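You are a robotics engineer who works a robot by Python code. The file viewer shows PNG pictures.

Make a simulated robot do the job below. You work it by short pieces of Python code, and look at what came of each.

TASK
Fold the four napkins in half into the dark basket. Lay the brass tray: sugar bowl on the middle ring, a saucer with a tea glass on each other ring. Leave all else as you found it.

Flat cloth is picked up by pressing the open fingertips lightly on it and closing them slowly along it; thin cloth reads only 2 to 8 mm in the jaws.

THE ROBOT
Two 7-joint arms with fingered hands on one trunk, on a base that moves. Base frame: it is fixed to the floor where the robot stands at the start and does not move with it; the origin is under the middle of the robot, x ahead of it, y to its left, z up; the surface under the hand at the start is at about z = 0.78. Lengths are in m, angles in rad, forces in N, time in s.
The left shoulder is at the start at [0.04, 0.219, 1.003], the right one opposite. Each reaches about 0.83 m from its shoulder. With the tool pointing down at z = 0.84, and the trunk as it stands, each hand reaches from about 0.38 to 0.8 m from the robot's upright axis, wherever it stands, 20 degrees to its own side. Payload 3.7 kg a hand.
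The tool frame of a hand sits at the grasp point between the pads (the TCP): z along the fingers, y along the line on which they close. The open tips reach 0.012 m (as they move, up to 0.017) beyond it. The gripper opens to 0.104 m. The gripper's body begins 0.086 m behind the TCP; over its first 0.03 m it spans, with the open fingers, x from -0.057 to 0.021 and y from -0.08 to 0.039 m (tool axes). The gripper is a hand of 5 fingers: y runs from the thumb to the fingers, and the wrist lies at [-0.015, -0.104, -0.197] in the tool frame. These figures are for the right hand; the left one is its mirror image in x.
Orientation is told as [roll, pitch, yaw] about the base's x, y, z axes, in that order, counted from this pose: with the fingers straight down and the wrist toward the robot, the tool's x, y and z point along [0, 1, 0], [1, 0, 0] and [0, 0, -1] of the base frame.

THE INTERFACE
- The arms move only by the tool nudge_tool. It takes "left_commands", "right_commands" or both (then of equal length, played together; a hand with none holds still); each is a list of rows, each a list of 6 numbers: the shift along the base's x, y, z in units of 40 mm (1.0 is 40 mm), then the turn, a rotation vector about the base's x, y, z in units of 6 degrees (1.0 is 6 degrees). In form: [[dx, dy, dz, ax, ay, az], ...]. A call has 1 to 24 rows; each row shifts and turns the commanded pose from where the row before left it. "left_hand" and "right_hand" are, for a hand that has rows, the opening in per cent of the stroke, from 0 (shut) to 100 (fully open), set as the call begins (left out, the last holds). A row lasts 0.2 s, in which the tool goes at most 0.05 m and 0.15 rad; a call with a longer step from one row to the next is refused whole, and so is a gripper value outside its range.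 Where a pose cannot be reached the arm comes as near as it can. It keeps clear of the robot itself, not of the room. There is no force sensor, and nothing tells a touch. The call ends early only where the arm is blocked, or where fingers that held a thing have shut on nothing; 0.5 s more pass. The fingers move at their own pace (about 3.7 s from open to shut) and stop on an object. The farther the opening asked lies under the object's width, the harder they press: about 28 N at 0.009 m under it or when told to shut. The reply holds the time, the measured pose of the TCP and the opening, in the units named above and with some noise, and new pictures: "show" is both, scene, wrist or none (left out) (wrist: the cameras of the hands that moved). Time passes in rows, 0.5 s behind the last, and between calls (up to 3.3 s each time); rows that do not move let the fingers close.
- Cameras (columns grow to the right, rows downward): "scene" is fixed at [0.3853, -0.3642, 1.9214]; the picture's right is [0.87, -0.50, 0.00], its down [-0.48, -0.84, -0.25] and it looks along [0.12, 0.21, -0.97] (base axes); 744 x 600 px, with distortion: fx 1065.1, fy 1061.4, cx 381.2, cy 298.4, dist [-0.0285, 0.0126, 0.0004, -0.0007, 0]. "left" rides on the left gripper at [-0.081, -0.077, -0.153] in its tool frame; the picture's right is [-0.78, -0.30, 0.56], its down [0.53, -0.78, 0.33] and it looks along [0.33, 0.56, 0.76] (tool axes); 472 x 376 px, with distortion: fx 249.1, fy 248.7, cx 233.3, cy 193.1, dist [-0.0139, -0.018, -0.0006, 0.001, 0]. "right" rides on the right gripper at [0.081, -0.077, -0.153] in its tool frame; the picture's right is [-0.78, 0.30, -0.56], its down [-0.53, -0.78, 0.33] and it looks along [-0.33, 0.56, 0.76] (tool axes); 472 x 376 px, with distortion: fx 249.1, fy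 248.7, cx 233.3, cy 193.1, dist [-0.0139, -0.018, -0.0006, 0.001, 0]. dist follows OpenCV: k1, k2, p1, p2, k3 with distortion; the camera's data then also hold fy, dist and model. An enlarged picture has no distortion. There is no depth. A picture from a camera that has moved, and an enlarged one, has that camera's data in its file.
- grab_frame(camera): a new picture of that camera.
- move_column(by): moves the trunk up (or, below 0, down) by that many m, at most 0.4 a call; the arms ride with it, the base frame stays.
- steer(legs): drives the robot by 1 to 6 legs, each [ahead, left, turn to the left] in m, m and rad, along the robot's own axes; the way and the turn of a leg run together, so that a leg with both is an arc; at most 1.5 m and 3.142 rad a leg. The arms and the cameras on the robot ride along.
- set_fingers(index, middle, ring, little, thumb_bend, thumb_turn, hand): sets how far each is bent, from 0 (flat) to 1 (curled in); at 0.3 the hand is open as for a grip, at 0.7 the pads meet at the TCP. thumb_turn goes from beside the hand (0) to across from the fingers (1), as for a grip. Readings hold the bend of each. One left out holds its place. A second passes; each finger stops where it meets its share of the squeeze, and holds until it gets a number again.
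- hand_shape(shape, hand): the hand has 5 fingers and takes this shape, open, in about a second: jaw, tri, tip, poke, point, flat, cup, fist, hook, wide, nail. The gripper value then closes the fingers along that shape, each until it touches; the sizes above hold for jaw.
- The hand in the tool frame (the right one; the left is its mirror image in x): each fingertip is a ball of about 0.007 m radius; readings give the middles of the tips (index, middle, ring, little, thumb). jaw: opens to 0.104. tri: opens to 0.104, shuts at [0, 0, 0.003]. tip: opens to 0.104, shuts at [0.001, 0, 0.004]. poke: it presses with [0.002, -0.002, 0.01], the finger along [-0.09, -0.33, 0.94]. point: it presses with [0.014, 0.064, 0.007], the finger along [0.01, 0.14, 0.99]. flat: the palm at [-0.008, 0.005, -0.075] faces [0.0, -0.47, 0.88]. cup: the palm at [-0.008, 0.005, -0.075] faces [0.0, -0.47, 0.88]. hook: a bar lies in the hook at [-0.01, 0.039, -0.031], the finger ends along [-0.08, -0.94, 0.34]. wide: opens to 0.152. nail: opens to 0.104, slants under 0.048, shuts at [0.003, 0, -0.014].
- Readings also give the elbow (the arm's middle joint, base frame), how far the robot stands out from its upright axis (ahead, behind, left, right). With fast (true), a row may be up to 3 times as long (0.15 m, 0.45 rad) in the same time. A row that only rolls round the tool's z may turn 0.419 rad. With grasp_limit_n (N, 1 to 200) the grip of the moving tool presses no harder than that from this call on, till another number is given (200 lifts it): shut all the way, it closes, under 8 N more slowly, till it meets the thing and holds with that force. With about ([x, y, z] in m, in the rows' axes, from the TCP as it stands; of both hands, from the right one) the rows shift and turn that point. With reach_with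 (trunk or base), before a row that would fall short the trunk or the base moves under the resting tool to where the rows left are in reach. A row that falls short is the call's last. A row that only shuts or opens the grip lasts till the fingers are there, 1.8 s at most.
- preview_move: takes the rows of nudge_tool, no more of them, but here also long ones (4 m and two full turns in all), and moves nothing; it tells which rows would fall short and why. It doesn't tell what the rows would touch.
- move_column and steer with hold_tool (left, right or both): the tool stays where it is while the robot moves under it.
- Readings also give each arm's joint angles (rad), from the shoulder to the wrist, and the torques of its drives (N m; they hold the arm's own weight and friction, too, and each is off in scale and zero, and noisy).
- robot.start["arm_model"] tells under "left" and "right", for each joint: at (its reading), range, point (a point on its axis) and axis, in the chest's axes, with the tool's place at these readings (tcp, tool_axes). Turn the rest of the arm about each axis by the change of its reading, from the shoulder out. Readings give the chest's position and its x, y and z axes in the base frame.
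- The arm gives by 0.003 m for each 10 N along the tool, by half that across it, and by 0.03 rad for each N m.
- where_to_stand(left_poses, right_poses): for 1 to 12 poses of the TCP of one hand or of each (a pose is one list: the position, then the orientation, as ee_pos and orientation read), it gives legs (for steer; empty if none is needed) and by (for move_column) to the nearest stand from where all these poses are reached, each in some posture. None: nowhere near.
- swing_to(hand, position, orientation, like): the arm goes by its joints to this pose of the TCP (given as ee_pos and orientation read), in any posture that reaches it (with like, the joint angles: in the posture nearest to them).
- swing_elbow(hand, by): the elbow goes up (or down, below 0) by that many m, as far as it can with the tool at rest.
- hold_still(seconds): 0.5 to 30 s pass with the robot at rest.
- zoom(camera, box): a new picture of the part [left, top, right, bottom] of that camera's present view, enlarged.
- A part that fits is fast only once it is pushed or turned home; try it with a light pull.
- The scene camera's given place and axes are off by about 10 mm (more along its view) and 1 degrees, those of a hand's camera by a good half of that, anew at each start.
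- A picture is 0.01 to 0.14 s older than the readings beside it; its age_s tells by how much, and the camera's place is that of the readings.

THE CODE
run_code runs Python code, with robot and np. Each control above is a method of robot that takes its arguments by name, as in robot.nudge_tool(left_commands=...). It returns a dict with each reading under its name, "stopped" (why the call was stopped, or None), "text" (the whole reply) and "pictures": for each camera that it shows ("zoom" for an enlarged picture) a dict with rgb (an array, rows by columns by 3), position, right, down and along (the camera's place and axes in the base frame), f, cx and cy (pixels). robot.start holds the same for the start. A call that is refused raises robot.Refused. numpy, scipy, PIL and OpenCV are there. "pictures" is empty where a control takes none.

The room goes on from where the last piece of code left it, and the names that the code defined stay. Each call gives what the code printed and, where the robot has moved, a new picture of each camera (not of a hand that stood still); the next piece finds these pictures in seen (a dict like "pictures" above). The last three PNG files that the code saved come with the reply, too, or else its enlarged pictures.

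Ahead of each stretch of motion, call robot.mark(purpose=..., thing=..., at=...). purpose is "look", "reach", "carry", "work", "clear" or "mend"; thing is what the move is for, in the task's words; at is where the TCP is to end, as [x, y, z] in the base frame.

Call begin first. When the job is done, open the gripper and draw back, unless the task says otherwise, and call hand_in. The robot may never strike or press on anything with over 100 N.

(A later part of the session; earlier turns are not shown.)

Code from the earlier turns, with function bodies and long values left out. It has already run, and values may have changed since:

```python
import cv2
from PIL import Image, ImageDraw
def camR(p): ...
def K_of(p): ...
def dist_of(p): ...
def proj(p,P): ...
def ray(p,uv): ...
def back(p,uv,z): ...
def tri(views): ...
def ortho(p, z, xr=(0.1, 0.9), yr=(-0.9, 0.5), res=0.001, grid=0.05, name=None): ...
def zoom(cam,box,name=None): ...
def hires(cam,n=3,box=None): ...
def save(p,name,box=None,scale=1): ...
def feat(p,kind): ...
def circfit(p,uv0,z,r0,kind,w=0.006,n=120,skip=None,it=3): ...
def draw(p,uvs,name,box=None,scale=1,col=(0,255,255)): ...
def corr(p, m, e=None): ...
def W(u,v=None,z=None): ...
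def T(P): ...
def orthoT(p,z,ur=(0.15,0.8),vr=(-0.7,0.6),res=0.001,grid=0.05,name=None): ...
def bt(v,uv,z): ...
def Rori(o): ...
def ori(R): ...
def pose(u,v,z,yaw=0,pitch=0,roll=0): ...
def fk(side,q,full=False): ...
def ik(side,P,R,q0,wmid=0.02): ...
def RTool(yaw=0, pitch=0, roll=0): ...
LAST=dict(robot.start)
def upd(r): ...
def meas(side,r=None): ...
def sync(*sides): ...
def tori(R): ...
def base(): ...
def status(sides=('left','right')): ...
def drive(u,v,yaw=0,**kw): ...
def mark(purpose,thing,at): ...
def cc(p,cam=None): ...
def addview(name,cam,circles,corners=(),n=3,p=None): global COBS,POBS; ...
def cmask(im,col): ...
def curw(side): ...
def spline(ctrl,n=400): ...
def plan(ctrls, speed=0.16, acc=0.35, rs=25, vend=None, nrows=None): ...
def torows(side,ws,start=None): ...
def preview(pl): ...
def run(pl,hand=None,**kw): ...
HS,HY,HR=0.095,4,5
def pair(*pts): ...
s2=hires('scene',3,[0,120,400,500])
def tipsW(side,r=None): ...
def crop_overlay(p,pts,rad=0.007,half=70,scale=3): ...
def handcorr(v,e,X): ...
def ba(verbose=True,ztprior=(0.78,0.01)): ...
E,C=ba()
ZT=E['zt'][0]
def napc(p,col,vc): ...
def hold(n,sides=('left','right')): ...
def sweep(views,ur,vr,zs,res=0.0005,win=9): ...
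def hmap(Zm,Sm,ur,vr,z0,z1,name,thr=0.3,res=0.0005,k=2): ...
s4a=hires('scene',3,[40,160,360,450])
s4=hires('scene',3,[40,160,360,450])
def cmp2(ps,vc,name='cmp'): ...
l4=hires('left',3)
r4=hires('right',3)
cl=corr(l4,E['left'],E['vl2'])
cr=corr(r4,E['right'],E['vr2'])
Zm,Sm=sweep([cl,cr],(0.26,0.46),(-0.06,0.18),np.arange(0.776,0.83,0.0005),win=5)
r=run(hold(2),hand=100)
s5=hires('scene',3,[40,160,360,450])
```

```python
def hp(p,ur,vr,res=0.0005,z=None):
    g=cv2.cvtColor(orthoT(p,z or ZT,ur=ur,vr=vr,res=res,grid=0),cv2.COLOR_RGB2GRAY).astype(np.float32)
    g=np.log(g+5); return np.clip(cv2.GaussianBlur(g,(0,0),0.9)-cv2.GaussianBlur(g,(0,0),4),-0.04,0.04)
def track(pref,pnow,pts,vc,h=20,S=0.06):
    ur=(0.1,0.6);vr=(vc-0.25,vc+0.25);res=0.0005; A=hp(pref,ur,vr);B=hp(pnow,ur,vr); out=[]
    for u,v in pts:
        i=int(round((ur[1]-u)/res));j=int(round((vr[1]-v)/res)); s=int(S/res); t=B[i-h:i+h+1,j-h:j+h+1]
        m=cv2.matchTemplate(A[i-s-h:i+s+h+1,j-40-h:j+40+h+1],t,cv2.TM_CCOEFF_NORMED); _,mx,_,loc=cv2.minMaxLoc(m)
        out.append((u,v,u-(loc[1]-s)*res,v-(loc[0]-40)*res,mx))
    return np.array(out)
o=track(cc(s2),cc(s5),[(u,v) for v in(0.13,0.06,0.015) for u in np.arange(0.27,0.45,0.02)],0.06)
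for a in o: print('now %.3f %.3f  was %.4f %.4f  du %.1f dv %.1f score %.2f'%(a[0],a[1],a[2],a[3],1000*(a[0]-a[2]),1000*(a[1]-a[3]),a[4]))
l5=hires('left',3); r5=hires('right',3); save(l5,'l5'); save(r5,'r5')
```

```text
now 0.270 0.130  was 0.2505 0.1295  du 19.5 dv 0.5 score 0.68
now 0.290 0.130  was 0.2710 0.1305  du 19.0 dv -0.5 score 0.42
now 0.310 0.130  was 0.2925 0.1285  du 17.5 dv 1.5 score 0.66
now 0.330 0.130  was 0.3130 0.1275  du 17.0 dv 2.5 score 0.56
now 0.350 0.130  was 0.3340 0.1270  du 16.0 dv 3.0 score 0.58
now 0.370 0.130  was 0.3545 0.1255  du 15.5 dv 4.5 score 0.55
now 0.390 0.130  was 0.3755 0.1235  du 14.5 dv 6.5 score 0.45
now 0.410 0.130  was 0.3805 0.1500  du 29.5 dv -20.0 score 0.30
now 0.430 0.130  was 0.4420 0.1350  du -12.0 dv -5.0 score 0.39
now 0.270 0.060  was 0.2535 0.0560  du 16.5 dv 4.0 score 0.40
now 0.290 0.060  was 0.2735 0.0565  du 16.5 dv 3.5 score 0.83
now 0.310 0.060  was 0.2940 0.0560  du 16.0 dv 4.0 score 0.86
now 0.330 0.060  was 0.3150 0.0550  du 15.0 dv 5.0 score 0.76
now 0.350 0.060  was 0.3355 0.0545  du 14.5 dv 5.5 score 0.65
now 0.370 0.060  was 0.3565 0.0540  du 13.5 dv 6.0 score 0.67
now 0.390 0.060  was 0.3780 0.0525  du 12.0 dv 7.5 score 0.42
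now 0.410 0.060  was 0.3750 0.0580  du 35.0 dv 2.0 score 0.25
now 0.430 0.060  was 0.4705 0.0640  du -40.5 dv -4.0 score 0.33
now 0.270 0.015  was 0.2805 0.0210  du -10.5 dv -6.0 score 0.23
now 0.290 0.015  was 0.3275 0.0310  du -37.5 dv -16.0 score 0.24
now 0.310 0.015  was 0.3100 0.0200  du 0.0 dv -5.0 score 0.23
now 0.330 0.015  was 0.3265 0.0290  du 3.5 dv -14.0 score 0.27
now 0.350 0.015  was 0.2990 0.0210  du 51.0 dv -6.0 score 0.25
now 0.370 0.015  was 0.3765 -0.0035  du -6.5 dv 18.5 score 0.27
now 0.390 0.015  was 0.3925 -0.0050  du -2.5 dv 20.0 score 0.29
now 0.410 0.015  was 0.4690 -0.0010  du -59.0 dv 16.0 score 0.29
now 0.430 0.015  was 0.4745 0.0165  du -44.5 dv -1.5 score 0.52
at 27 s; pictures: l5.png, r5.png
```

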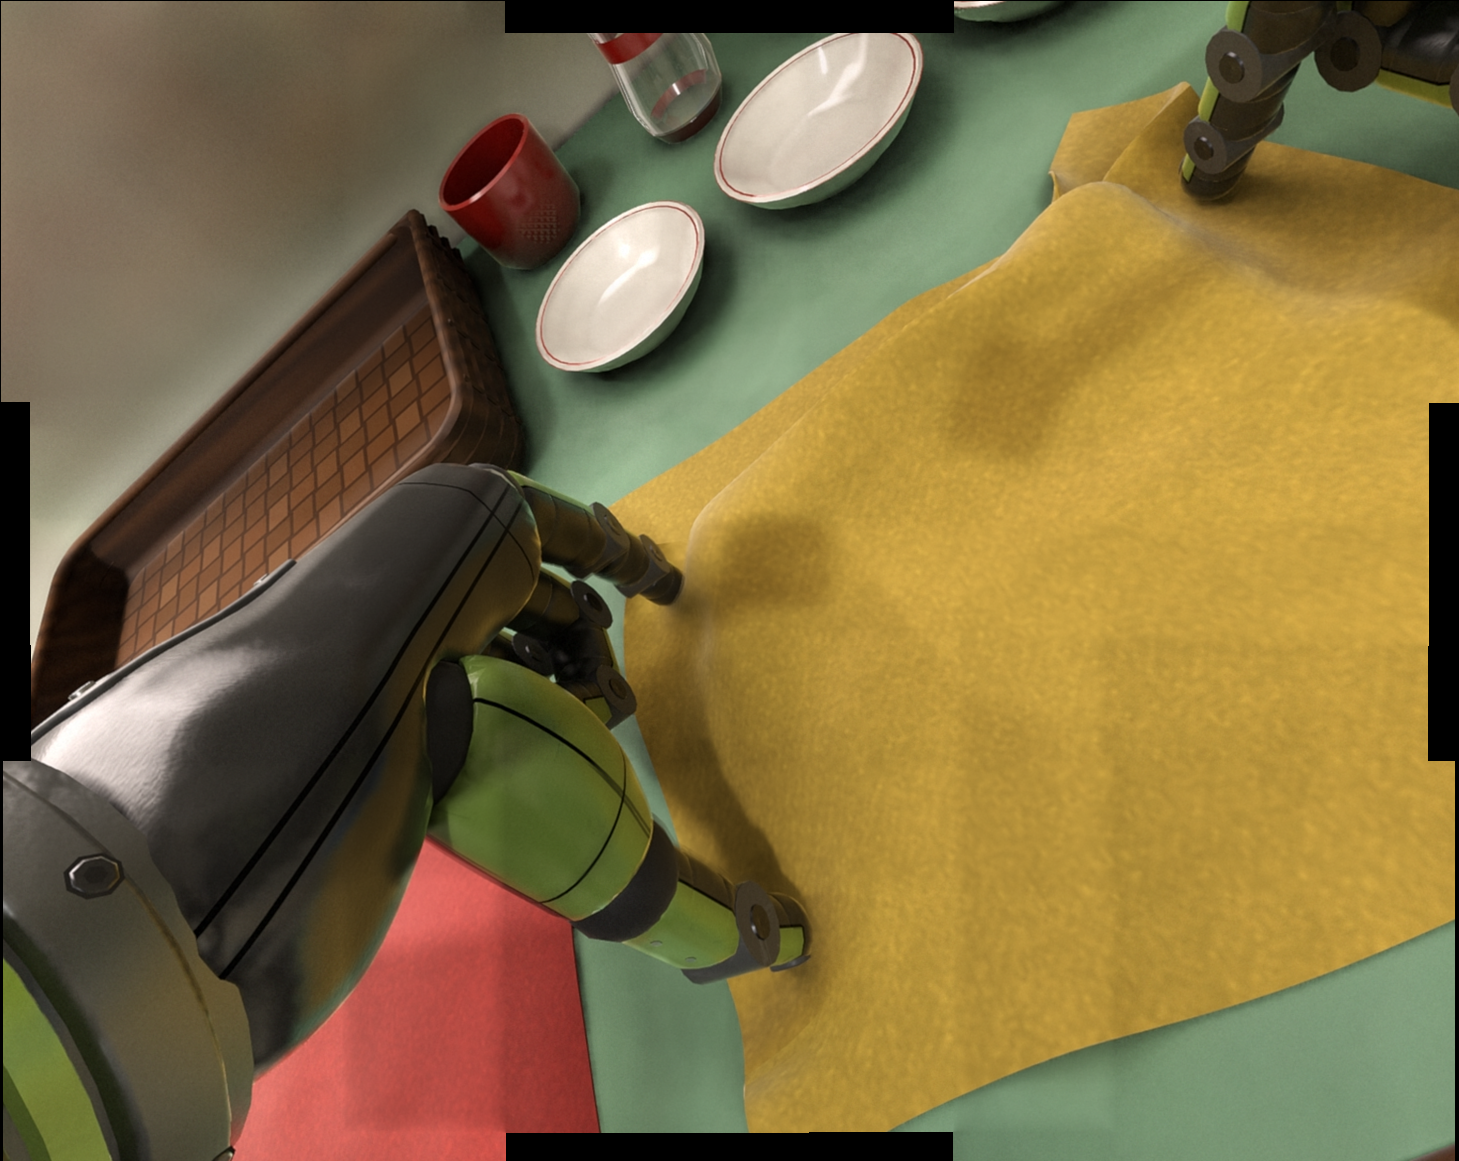

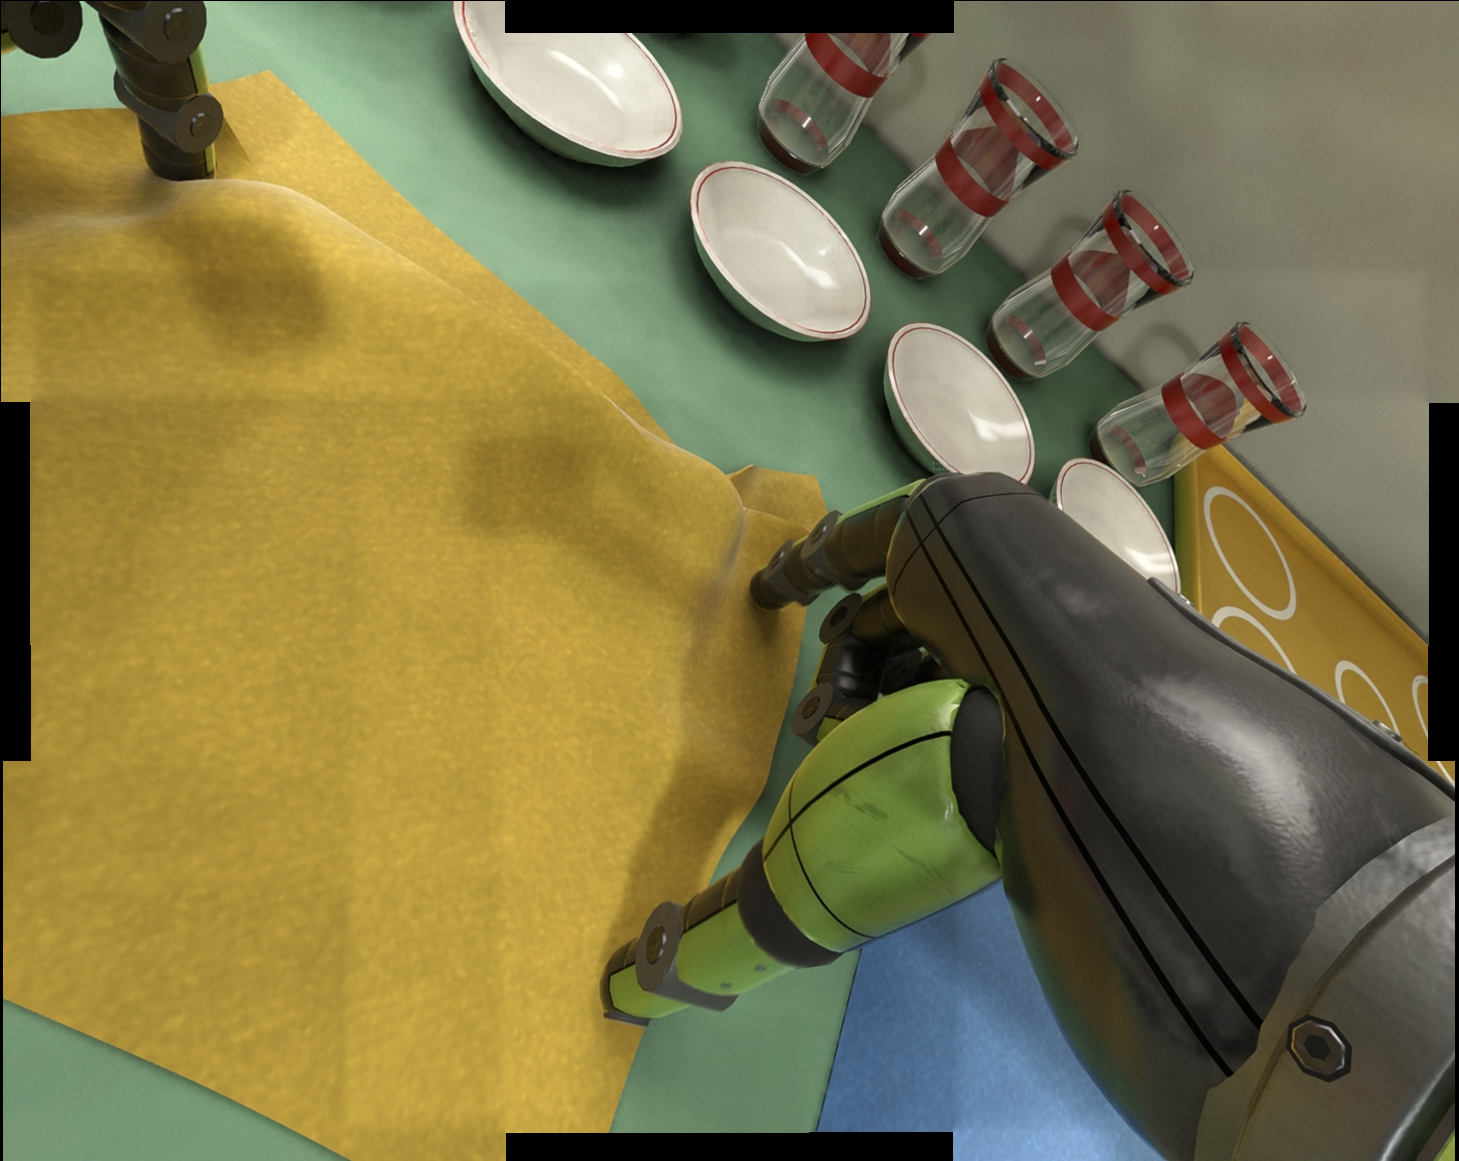

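```python
cl=corr(l5,E['left'],E['vl2']); cr=corr(r5,E['right'],E['vr2'])
for ref,now,vs in[(C['l2'],cl,(0.145,0.125)),(C['r2'],cr,(-0.025,-0.005))]:
    o=track(ref,now,[(u,v) for v in vs for u in np.arange(0.30,0.40,0.015)],0.06,h=16,S=0.04)
    for a in o: print('now %.3f %.3f  was %.4f %.4f  du %.1f dv %.1f score %.2f'%(a[0],a[1],a[2],a[3],1000*(a[0]-a[2]),1000*(a[1]-a[3]),a[4]))
Zm,Sm=sweep([cl,cr],(0.26,0.46),(-0.06,0.18),np.arange(0.776,0.82,0.0005),win=6)
hmap(Zm,Sm,(0.26,0.46),(-0.06,0.18),0.778,0.808,'sw')
```

```text
now 0.300 0.145  was 0.3395 0.1590  du -39.5 dv -14.0 score 0.55
now 0.315 0.145  was 0.3485 0.1490  du -33.5 dv -4.0 score 0.38
now 0.330 0.145  was 0.3645 0.1575  du -34.5 dv -12.5 score 0.33
now 0.345 0.145  was 0.3310 0.1445  du 14.0 dv 0.5 score 0.39
now 0.360 0.145  was 0.3440 0.1430  du 16.0 dv 2.0 score 0.43
now 0.375 0.145  was 0.4065 0.1620  du -31.5 dv -17.0 score 0.38
now 0.390 0.145  was 0.3520 0.1555  du 38.0 dv -10.5 score 0.47
now 0.300 0.125  was 0.2820 0.1240  du 18.0 dv 1.0 score 0.76
now 0.315 0.125  was 0.2975 0.1240  du 17.5 dv 1.0 score 0.75
now 0.330 0.125  was 0.3125 0.1235  du 17.5 dv 1.5 score 0.80
now 0.345 0.125  was 0.3285 0.1230  du 16.5 dv 2.0 score 0.76
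now 0.360 0.125  was 0.3430 0.1225  du 17.0 dv 2.5 score 0.76
now 0.375 0.125  was 0.3570 0.1215  du 18.0 dv 3.5 score 0.57
now 0.390 0.125  was 0.3695 0.1205  du 20.5 dv 4.5 score 0.43
now 0.300 -0.025  was 0.2850 -0.0315  du 15.0 dv 6.5 score 0.60
now 0.315 -0.025  was 0.3025 -0.0330  du 12.5 dv 8.0 score 0.48
now 0.330 -0.025  was 0.3185 -0.0345  du 11.5 dv 9.5 score 0.59
now 0.345 -0.025  was 0.3335 -0.0350  du 11.5 dv 10.0 score 0.60
now 0.360 -0.025  was 0.3310 -0.0450  du 29.0 dv 20.0 score 0.51
now 0.375 -0.025  was 0.3565 -0.0325  du 18.5 dv 7.5 score 0.59
now 0.390 -0.025  was 0.4200 -0.0270  du -30.0 dv 2.0 score 0.46
now 0.300 -0.005  was 0.2850 -0.0105  du 15.0 dv 5.5 score 0.73
now 0.315 -0.005  was 0.3015 -0.0120  du 13.5 dv 7.0 score 0.54
now 0.330 -0.005  was 0.3185 -0.0145  du 11.5 dv 9.5 score 0.60
now 0.345 -0.005  was 0.3340 -0.0155  du 11.0 dv 10.5 score 0.86
now 0.360 -0.005  was 0.3495 -0.0155  du 10.5 dv 10.5 score 0.79
now 0.375 -0.005  was 0.3645 -0.0140  du 10.5 dv 9.0 score 0.67
now 0.390 -0.005  was 0.3785 -0.0130  du 11.5 dv 8.0 score 0.63
at 27 s; pictures: sw.png
```

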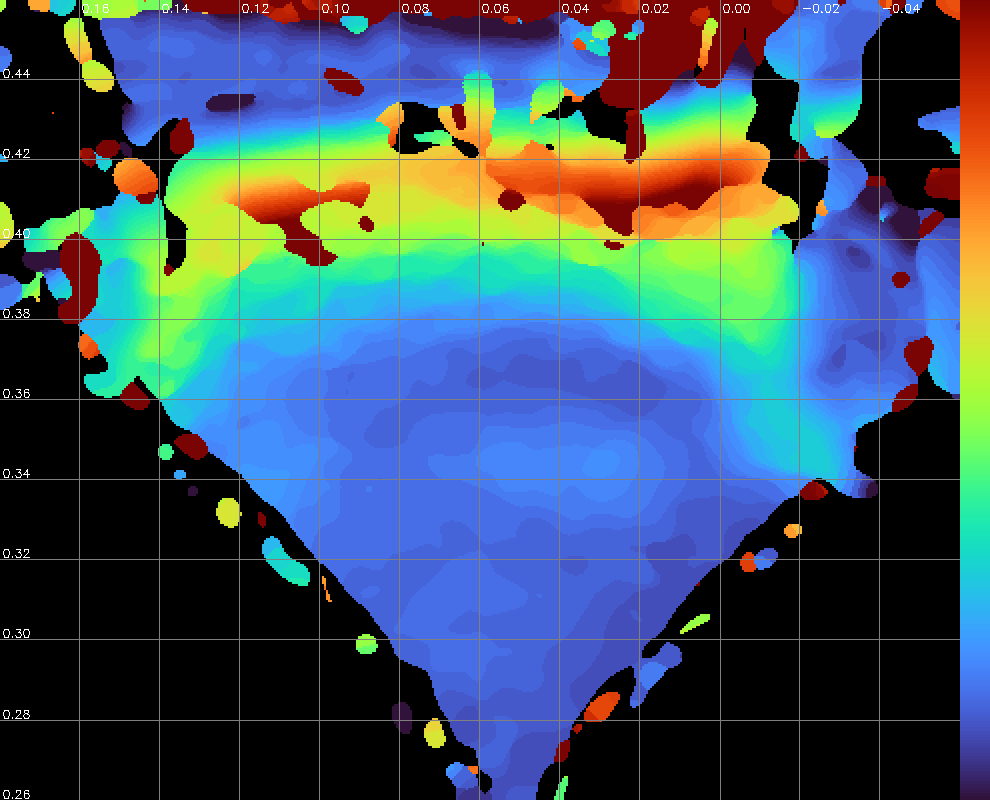

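```python
mark('mend','yellow napkin',(0.373,0.156,0.79))
HY,HR=0,8
r=run(plan({'left':[(0.3555,0.154,0.806,-3,0.3,-6),(0.3725,0.156,0.808,0,0,-8)],'right':[(0.353,-0.038,0.806,3,0.3,6),(0.3675,-0.032,0.808,0,0,8)]},speed=0.06))
r=run(hold(1),hand=76); status(); print(LAST['left_fingertips'],LAST['right_fingertips'],sep='\n')
s6=hires('scene',3,[40,160,360,450]); cmp2([s5,s6],0.06)
```

```text
t 31.0 stopped None base [-0.0378  0.2217  0.0542] chest z 1.0027
  left [0.3721 0.1565 0.807 ] ypr [ 0.1 -0.2 -8.2] open 0.0759 meas-cmd mm [-0.4  0.5 -1. ] 
     q [1.47, 0.223, -1.487, 2.03, 0.85, -1.674, 1.78] tau [14.17, -0.76, 5.4, 0.74, -0.62, -0.08, 0.04] elbow [0.31 0.49 0.97]
  right [ 0.367  -0.0322  0.8062] ypr [ 0.1 -0.4  8.3] open 0.0785 meas-cmd mm [-0.5 -0.2 -1.8] 
     q [-0.511, 2.056, 0.325, 2.356, 1.038, -0.73, 1.429] tau [11.22, 5.65, 4.94, -0.85, -0.5, 0.37, 0.05] elbow [ 0.09 -0.28  1.13]
[[0.0001, 0.0462, 0.0039], [0.0075, -0.0043, -0.0468], [0.025, -0.0076, -0.0562], [0.0358, -0.0075, -0.0619], [-0.0001, -0.0469, 0.0027]]
[[-0.0002, 0.0459, 0.0035], [-0.0092, -0.0042, -0.0472], [-0.0256, -0.0084, -0.0565], [-0.0359, -0.0079, -0.062], [0.0, -0.0467, 0.0033]]
at 31 s; pictures: scene, right, left, cmp.png
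```

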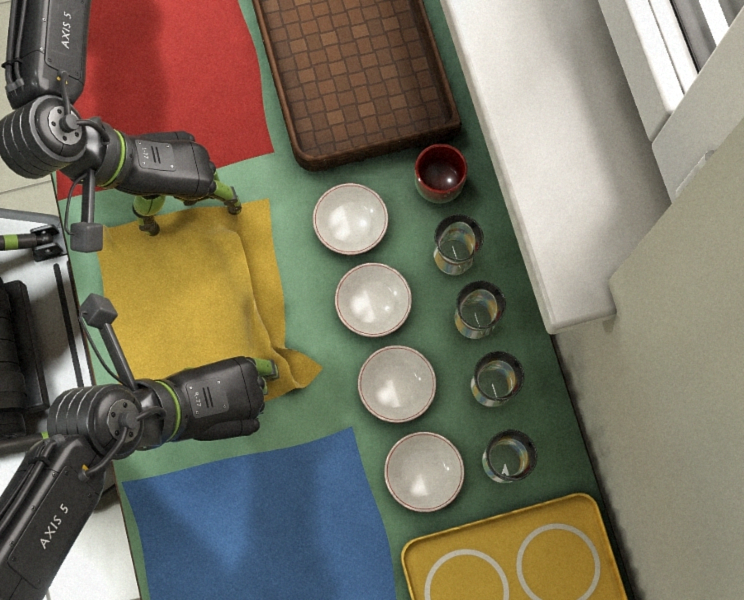

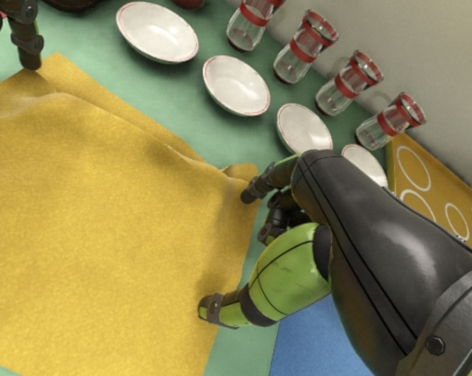

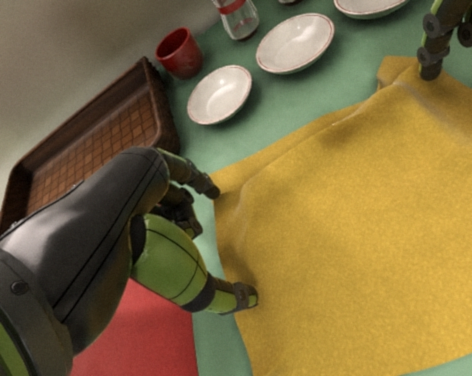

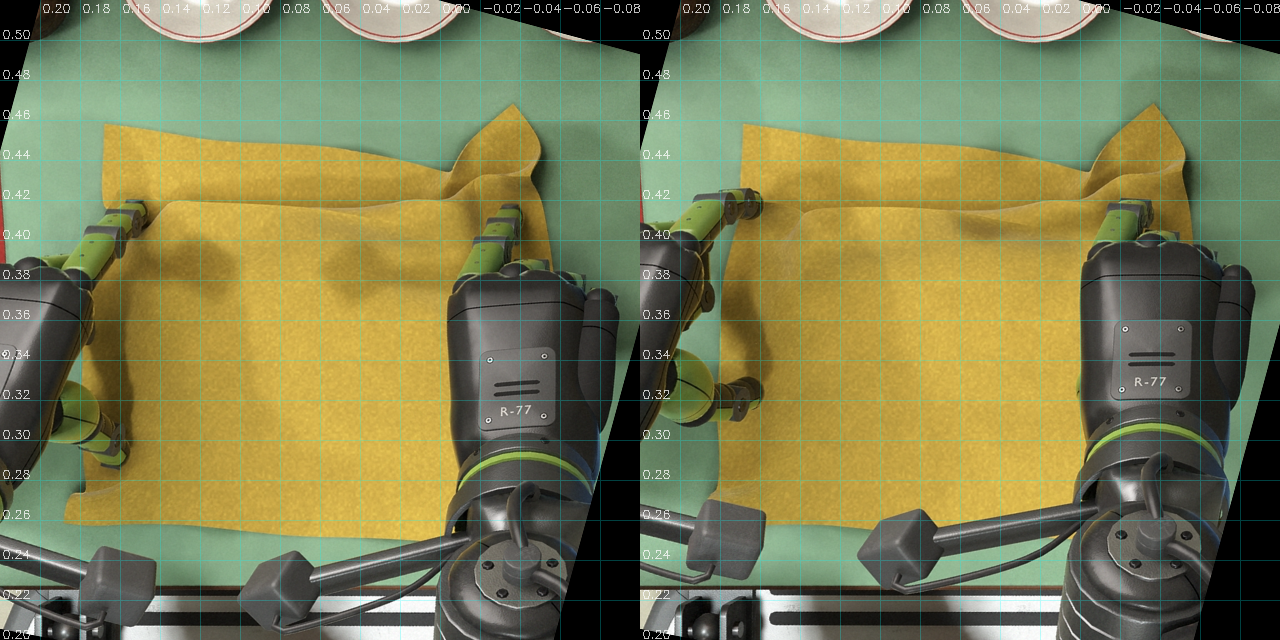

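```python
r=run(plan({'left':[(0.3705,0.151,0.800,0,0.3,-8),(0.3705,0.151,0.789,0,0.3,-8)],'right':[(0.367,-0.034,0.800,0,0.2,8),(0.367,-0.034,0.7895,0,0.2,8)]},speed=0.04,vend=(0.02,0.008)))
status(); print(LAST['left_fingertips'],LAST['right_fingertips'],sep='\n')
r=run(hold(6),hand=0,grasp_limit_n=7); status(); print(LAST['left_fingertips'],LAST['right_fingertips'],sep='\n')
s7=hires('scene',3,[40,160,360,450]); cmp2([s6,s7],0.06)
save(hires('left',2),'l7'); save(hires('right',2),'r7')
```

```text
t 32.3 stopped None base [-0.0378  0.2217  0.0542] chest z 1.0026
  left [0.3707 0.1514 0.7914] ypr [ 0.2  0.3 -8.5] open 0.0761 meas-cmd mm [0.2 0.4 2.4] 
     q [1.456, 0.209, -1.532, 2.021, 0.81, -1.648, 1.81] tau [11.0, -0.28, 3.1, 1.0, 0.19, -0.07, -0.14] elbow [0.31 0.49 0.97]
  right [ 0.3667 -0.0342  0.7919] ypr [-0.1 -0.   8.2] open 0.0781 meas-cmd mm [-0.3 -0.2  2.4] 
     q [-0.571, 2.039, 0.33, 2.353, 0.953, -0.728, 1.47] tau [7.59, 4.75, 2.26, 0.47, -0.05, 0.17, 0.0] elbow [ 0.1  -0.28  1.12]
[[0.0, 0.0472, 0.0042], [0.0075, -0.0043, -0.0468], [0.025, -0.0076, -0.0562], [0.0358, -0.0075, -0.0619], [0.0001, -0.0477, 0.0025]]
[[-0.0002, 0.0459, 0.0035], [-0.0092, -0.0042, -0.0472], [-0.0256, -0.0084, -0.0565], [-0.0359, -0.0079, -0.062], [-0.0014, -0.0476, 0.0029]]
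t 35.8 stopped None base [-0.0379  0.2217  0.0542] chest z 1.0025
  left [0.3662 0.1508 0.792 ] ypr [-0.1 -0.1 -8.5] open 0.0301 meas-cmd mm [-4.3 -0.2  3. ] 
     q [1.456, 0.209, -1.529, 2.023, 0.819, -1.648, 1.808] tau [13.07, 0.69, 2.99, -1.15, -1.03, -0.54, -0.04] elbow [0.31 0.48 0.97]
  right [ 0.3629 -0.0333  0.7925] ypr [ 0.1 -0.4  8.3] open 0.0339 meas-cmd mm [-4.1  0.7  3. ] 
     q [-0.565, 2.042, 0.326, 2.354, 0.967, -0.724, 1.463] tau [8.85, 4.86, 3.06, -2.63, -0.77, 0.07, -0.03] elbow [ 0.1  -0.28  1.12]
[[-0.0009, 0.0133, 0.0015], [0.0079, -0.003, -0.0593], [0.0249, -0.0055, -0.0651], [0.0376, -0.0047, -0.0704], [-0.0005, -0.0281, 0.003]]
[[0.0006, 0.016, 0.0017], [-0.0087, -0.0023, -0.0594], [-0.0245, -0.0037, -0.0664], [-0.0367, -0.0054, -0.0699], [-0.0003, -0.0267, 0.0034]]
at 38 s; pictures: scene, right, left, cmp.png, l7.png, r7.png
```

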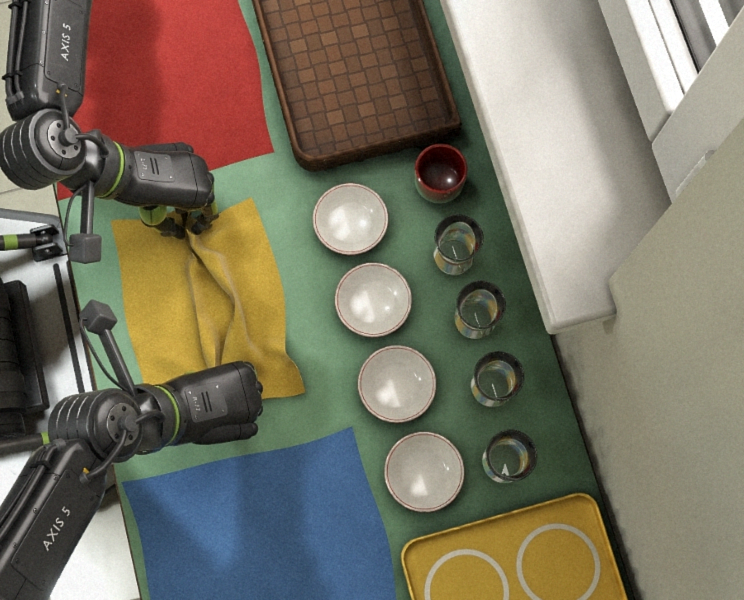

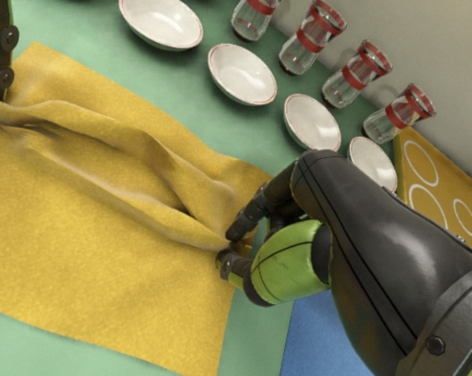

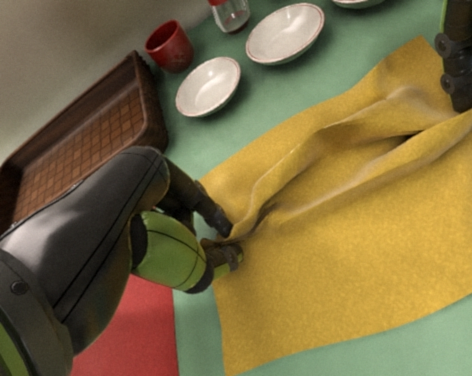

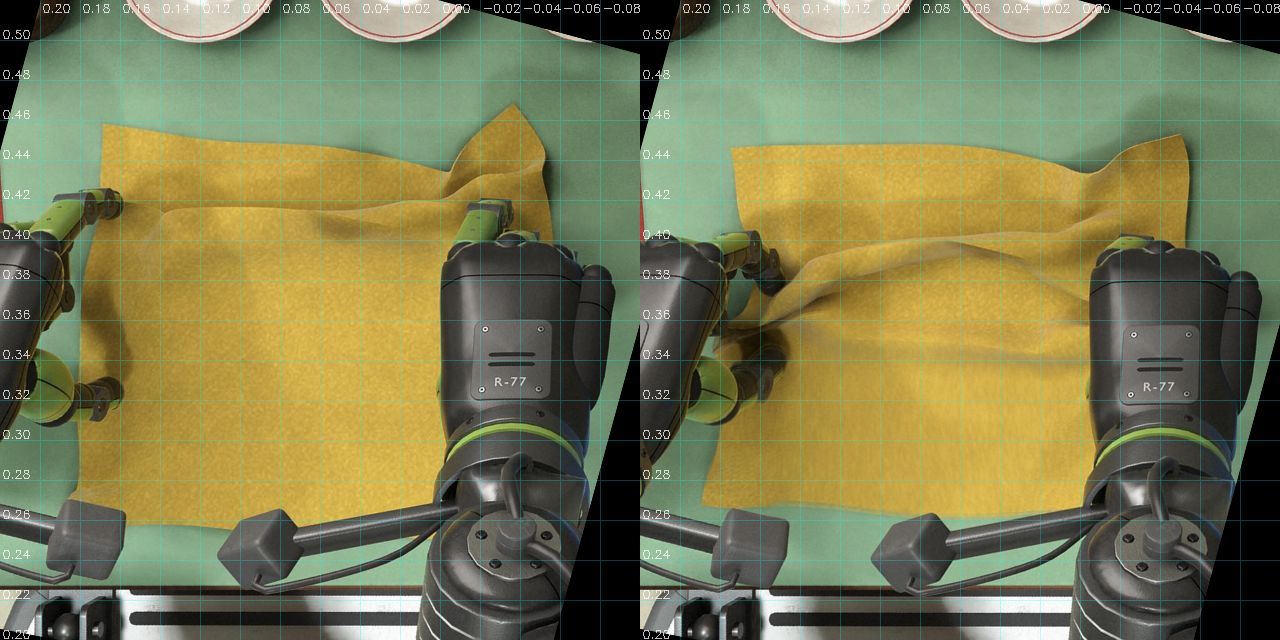

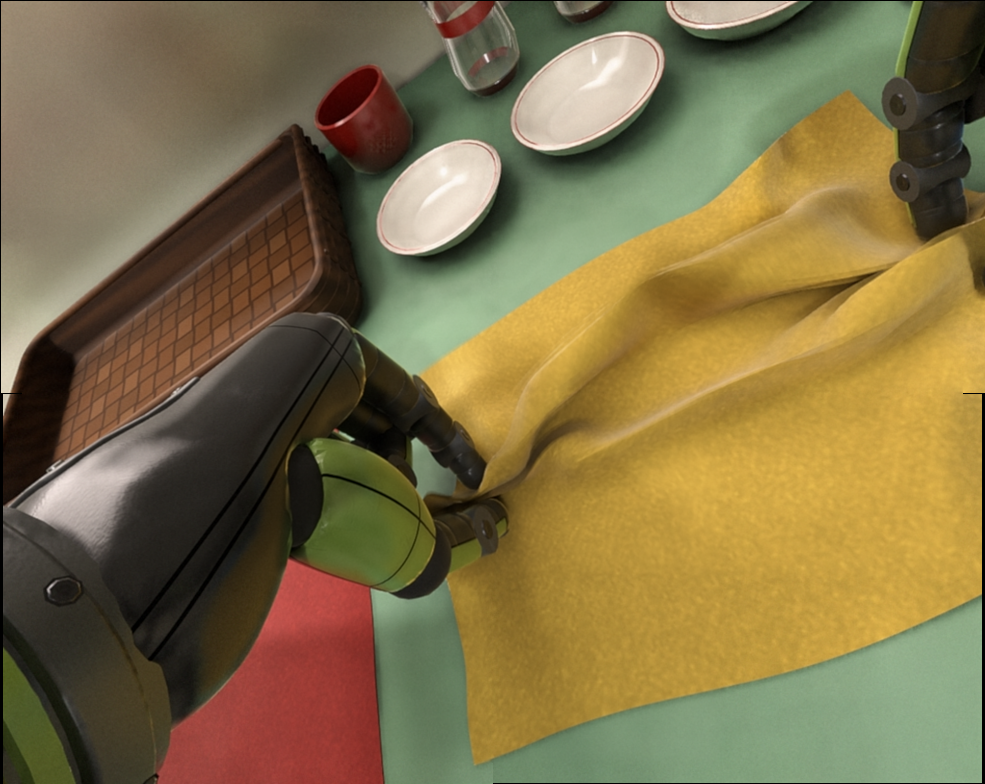

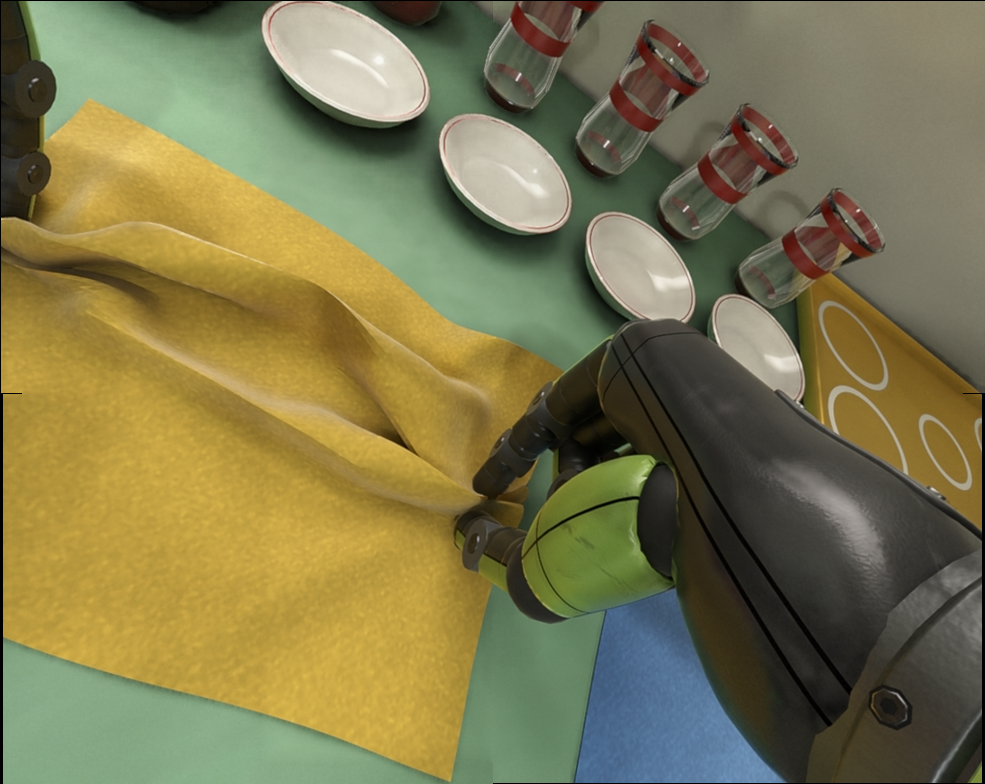

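```python
pl={s:np.array([curw(s)+[0,0,dz,0,0,0] for dz in(0.0005,0.001,0.0015,0.002,0.002)]) for s in('left','right')}
r=run(pl,hand=0,grasp_limit_n=18); status(); print(LAST['left_fingertips'],LAST['right_fingertips'],sep='\n')
zoom('left',[180,190,300,290],'z1'); zoom('right',[180,190,300,290],'z2')
```

```text
t 39.0 stopped None base [-0.0378  0.2217  0.0542] chest z 1.0024
  left [0.3695 0.1509 0.7921] ypr [ 0.1  0.3 -8.4] open 0.0046 meas-cmd mm [-1.  -0.1  1.1] 
     q [1.457, 0.208, -1.531, 2.023, 0.812, -1.649, 1.81] tau [12.9, 0.11, 4.05, 0.19, -0.48, -0.11, -0.01] elbow [0.31 0.48 0.97]
  right [ 0.3648 -0.0336  0.7916] ypr [-0.1 -0.   8.3] open 0.0097 meas-cmd mm [-2.2  0.4  0.1] 
     q [-0.567, 2.035, 0.328, 2.358, 0.951, -0.73, 1.471] tau [9.26, 5.62, 4.07, -1.27, -0.7, 0.1, 0.02] elbow [ 0.1  -0.28  1.12]
[[-0.0023, 0.0027, 0.0031], [0.0079, -0.003, -0.0593], [0.0251, -0.0049, -0.0656], [0.0374, -0.0053, -0.0708], [-0.0007, -0.0121, 0.0018]]
[[0.0041, 0.0041, 0.0024], [-0.0087, -0.0023, -0.0594], [-0.0245, -0.0037, -0.0664], [-0.0373, -0.0045, -0.0708], [0.0012, -0.0097, 0.0022]]
at 39 s; pictures: scene, right, left, z1.png, z2.png
```

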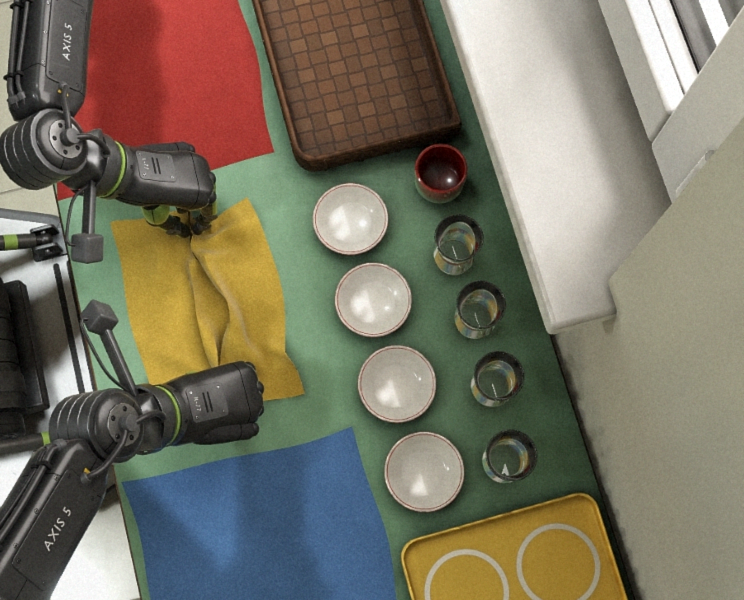

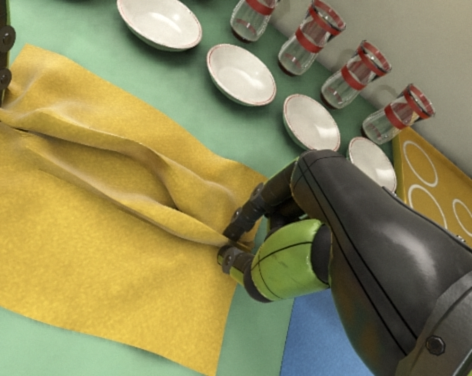

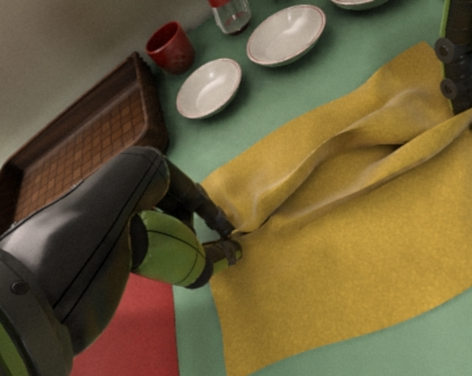

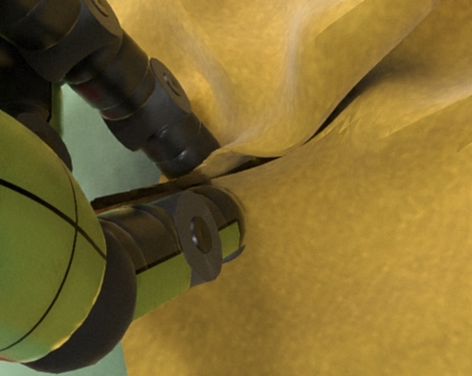

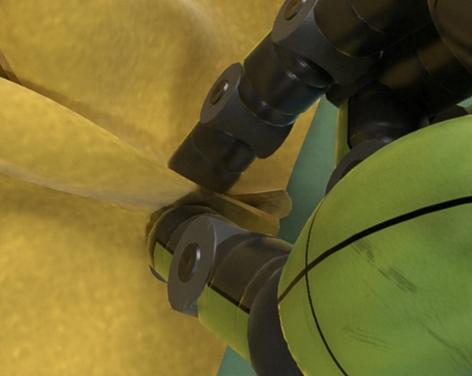

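```python
mark('carry','yellow napkin',(0.64,0.44,0.805))
r=run(plan({'left':[(0.3705,0.153,0.86,0,0,-8),(0.385,0.165,0.935,0,0,-8)],'right':[(0.367,-0.036,0.86,0,0,8),(0.385,-0.028,0.935,0,0,8)]},speed=0.08,acc=0.15))
status(); print(LAST['left_fingertips'],LAST['right_fingertips'],sep='\n')
save(hires('scene',3,[40,120,360,450]),'s8'); save(hires('left',2),'l8'); save(hires('right',2),'r8')
```

```text
t 42.4 stopped None base [-0.0378  0.2217  0.0542] chest z 1.0019
  left [0.3847 0.166  0.9327] ypr [ 0.2  0.2 -8.3] open 0.0024 meas-cmd mm [-0.3  1.  -2.3] 
     q [1.74, 0.239, -1.318, 1.936, 1.161, -1.728, 1.669] tau [14.67, 0.28, 5.11, -1.56, -0.56, -0.06, -0.07] elbow [0.31 0.49 1.06]
  right [ 0.385  -0.0285  0.9334] ypr [-0.   0.1  8.1] open 0.0044 meas-cmd mm [ 0.  -0.5 -1.6] 
     q [-0.216, 2.171, 0.424, 2.203, 1.667, -0.834, 1.038] tau [10.37, 5.54, 4.94, -3.96, -0.5, 0.48, 0.05] elbow [ 0.06 -0.26  1.18]
[[-0.0023, 0.0027, 0.0031], [0.0079, -0.003, -0.0593], [0.0251, -0.0049, -0.0656], [0.0374, -0.0053, -0.0708], [0.0, -0.0126, 0.0029]]
[[0.0017, 0.0055, 0.0037], [-0.0087, -0.0023, -0.0594], [-0.0245, -0.0037, -0.0664], [-0.0373, -0.0045, -0.0708], [-0.0013, -0.0085, 0.003]]
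at 43 s; pictures: scene, right, left, s8.png, l8.png, r8.png
```

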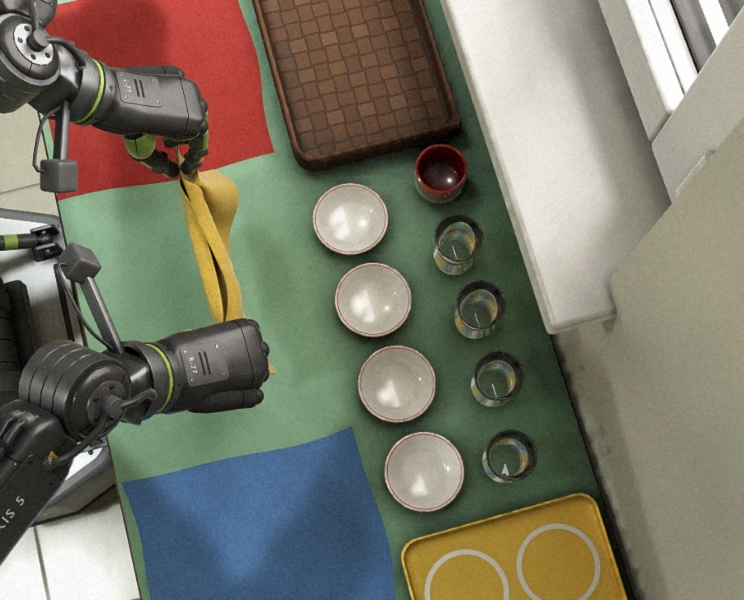

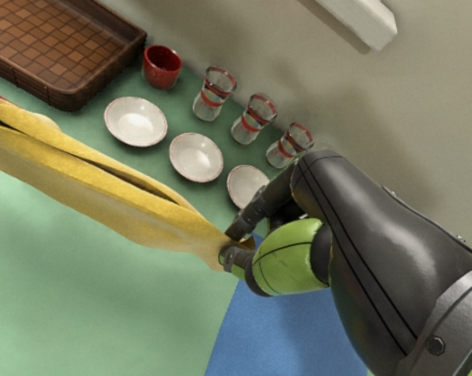

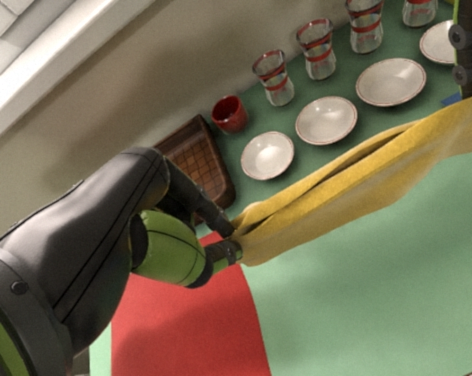

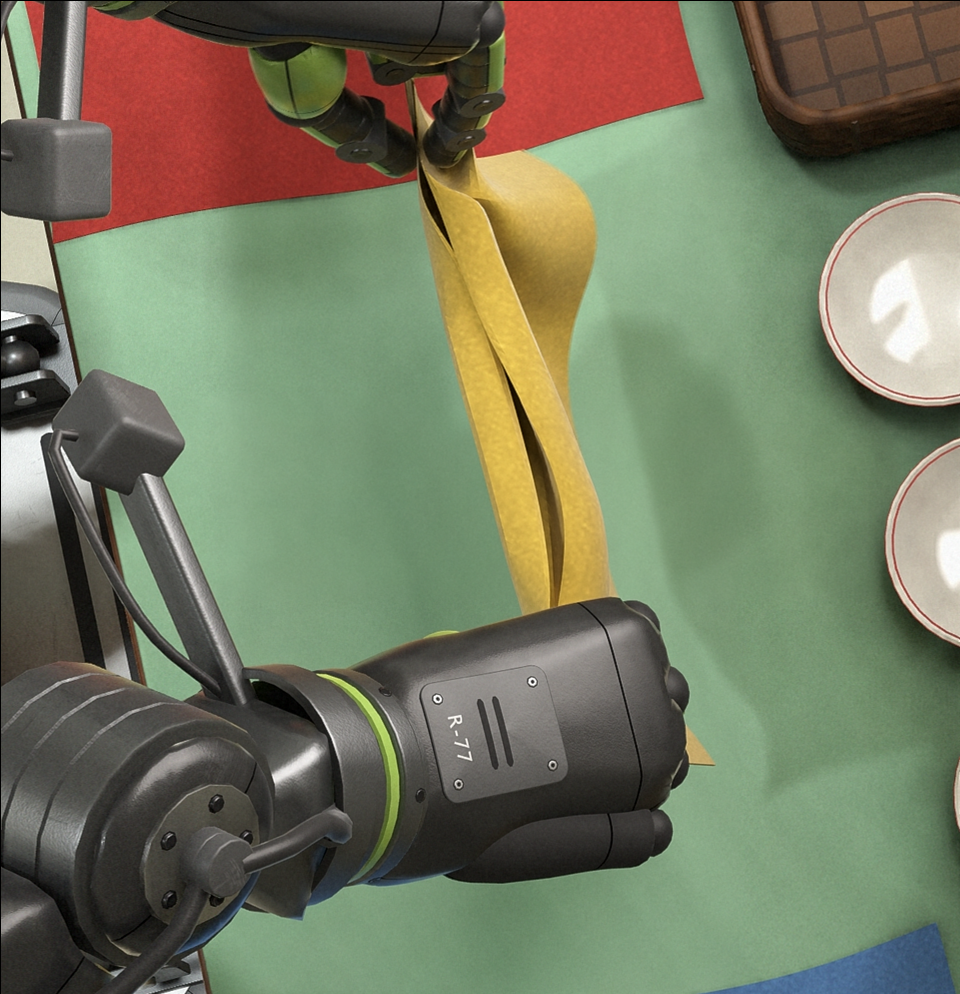

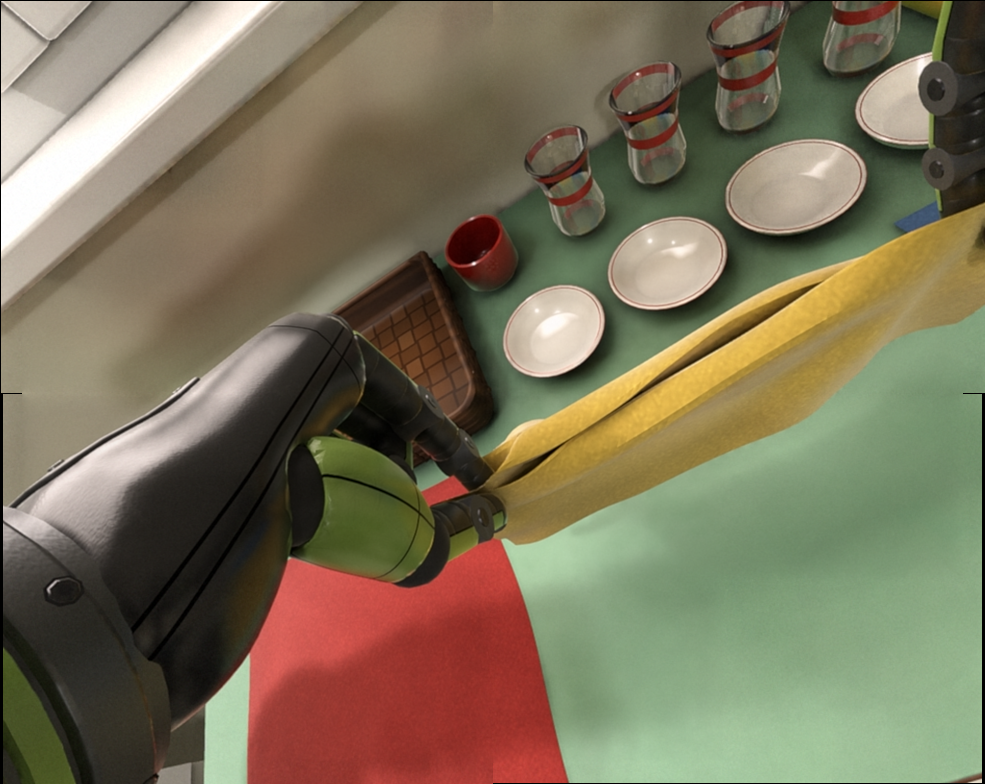

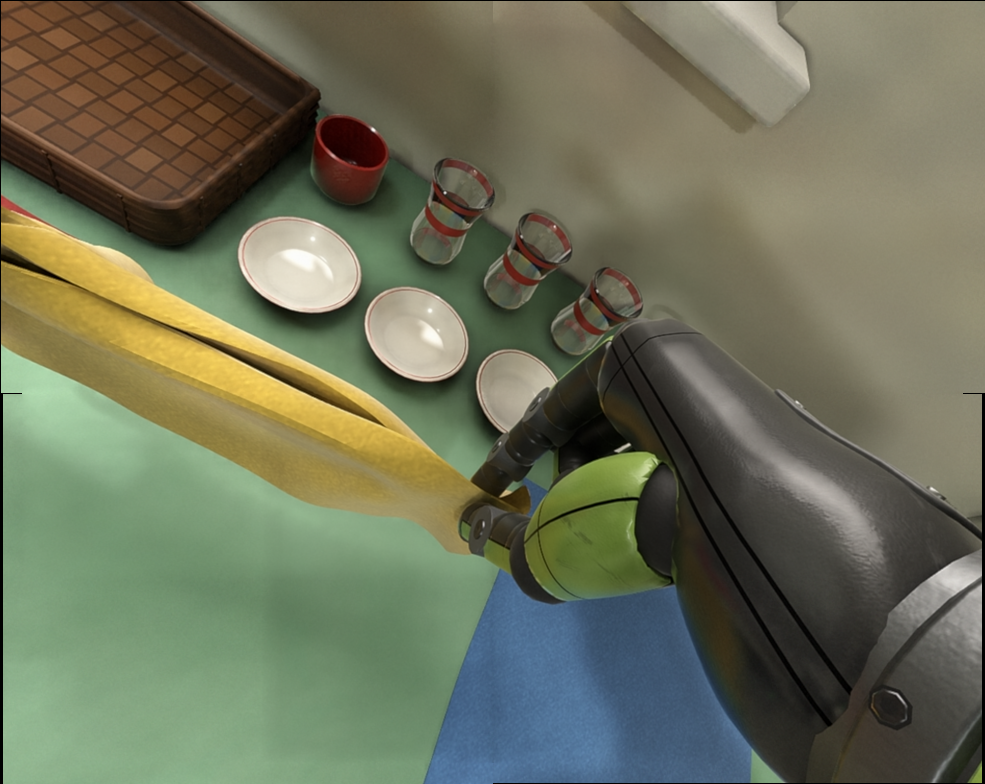

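```python
HS=0.0965; VB=0.3405
def pair(*pts):
    L=[];Rr=[]
    for p in pts:
        u,vc,z=p[:3]; pit=p[3] if len(p)>3 else 0; hs_=p[4] if len(p)>4 else HS
        L.append((u,vc+hs_,z,-HY,pit,-HR)); Rr.append((u,vc-hs_,z,HY,pit,HR))
    return {'left':L,'right':Rr}
pl=plan(pair((0.395,0.20,0.935),(0.41,VB,0.91),(0.49,VB,0.872),(0.57,VB,0.856,-3),(0.63,VB,0.806,-8)),speed=0.13,acc=0.2,vend=(0.06,0.1))
print(pl['right'].round(3)); preview(pl);
print(T(back(corr(hires('right',2,[0,0,236,188]),E['right'],E['vr2']),[(0,0)],0.8)))
```

```text
[[ 0.385 -0.022  0.935  0.     0.     8.   ]
 [ 0.386 -0.009  0.935  0.     0.     8.   ]
 [ 0.388  0.012  0.935  0.     0.     8.   ]
 [ 0.39   0.037  0.934  0.     0.     8.   ]
 [ 0.392  0.062  0.933  0.     0.     8.   ]
 [ 0.394  0.087  0.932  0.     0.     8.   ]
 [ 0.397  0.113  0.93   0.     0.     8.   ]
 [ 0.399  0.138  0.928  0.     0.     8.   ]
 [ 0.401  0.163  0.924  0.     0.     8.   ]
 [ 0.404  0.187  0.92   0.     0.     8.   ]
 [ 0.41   0.211  0.914  0.     0.     8.   ]
 [ 0.422  0.232  0.906  0.     0.     8.   ]
 [ 0.442  0.243  0.895  0.     0.     8.   ]
 [ 0.465  0.244  0.884  0.    -0.05   8.   ]
 [ 0.488  0.244  0.875  0.    -0.342  8.   ]
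 [ 0.512  0.244  0.868  0.    -0.912  8.   ]
 [ 0.534  0.244  0.863  0.    -1.648  8.   ]
 [ 0.548  0.244  0.859  0.    -2.278  8.   ]
 [ 0.558  0.244  0.854  0.    -2.856  8.   ]
 [ 0.569  0.244  0.849  0.    -3.476  8.   ]
 [ 0.579  0.244  0.843  0.    -4.129  8.   ]
 [ 0.589  0.244  0.837  0.    -4.807  8.   ]
 [ 0.598  0.244  0.83   0.    -5.505  8.   ]
 [ 0.608  0.244  0.824  0.    -6.219  8.   ]
 [ 0.617  0.244  0.816  0.    -6.946  8.   ]
 [ 0.626  0.244  0.809  0.    -7.654  8.   ]
 [ 0.63   0.244  0.806  0.    -8.     8.   ]]
preview rows 27 : right hand would fall short: row 6, 7, 8, 9, 10, 11, 12, 13, 14 (row 6: joint 1, 2 at its end (1 is at the shoulder); short by 0.038 m and 0.0 rad; another posture of the arm reaches the last pose; with reach_with the robot looks for a place from which the rows are in reach)
left fingertips at the last pose, as now bent (base frame): [[0.722, 0.262, 0.801], [0.729, 0.28, 0.861], [0.733, 0.297, 0.866], [0.735, 0.309, 0.869], [0.708, 0.268, 0.803]]
right fingertips at the last pose, as now bent (base frame): [[0.677, 0.079, 0.801], [0.672, 0.06, 0.861], [0.667, 0.044, 0.866], [0.663, 0.032, 0.869], [0.661, 0.08, 0.802]]
[[0.5981 0.3657 0.8   ]]
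at 43 s; pictures: scene, 348_zoom.png, 349_zoom.png, 350_zoom.png
```

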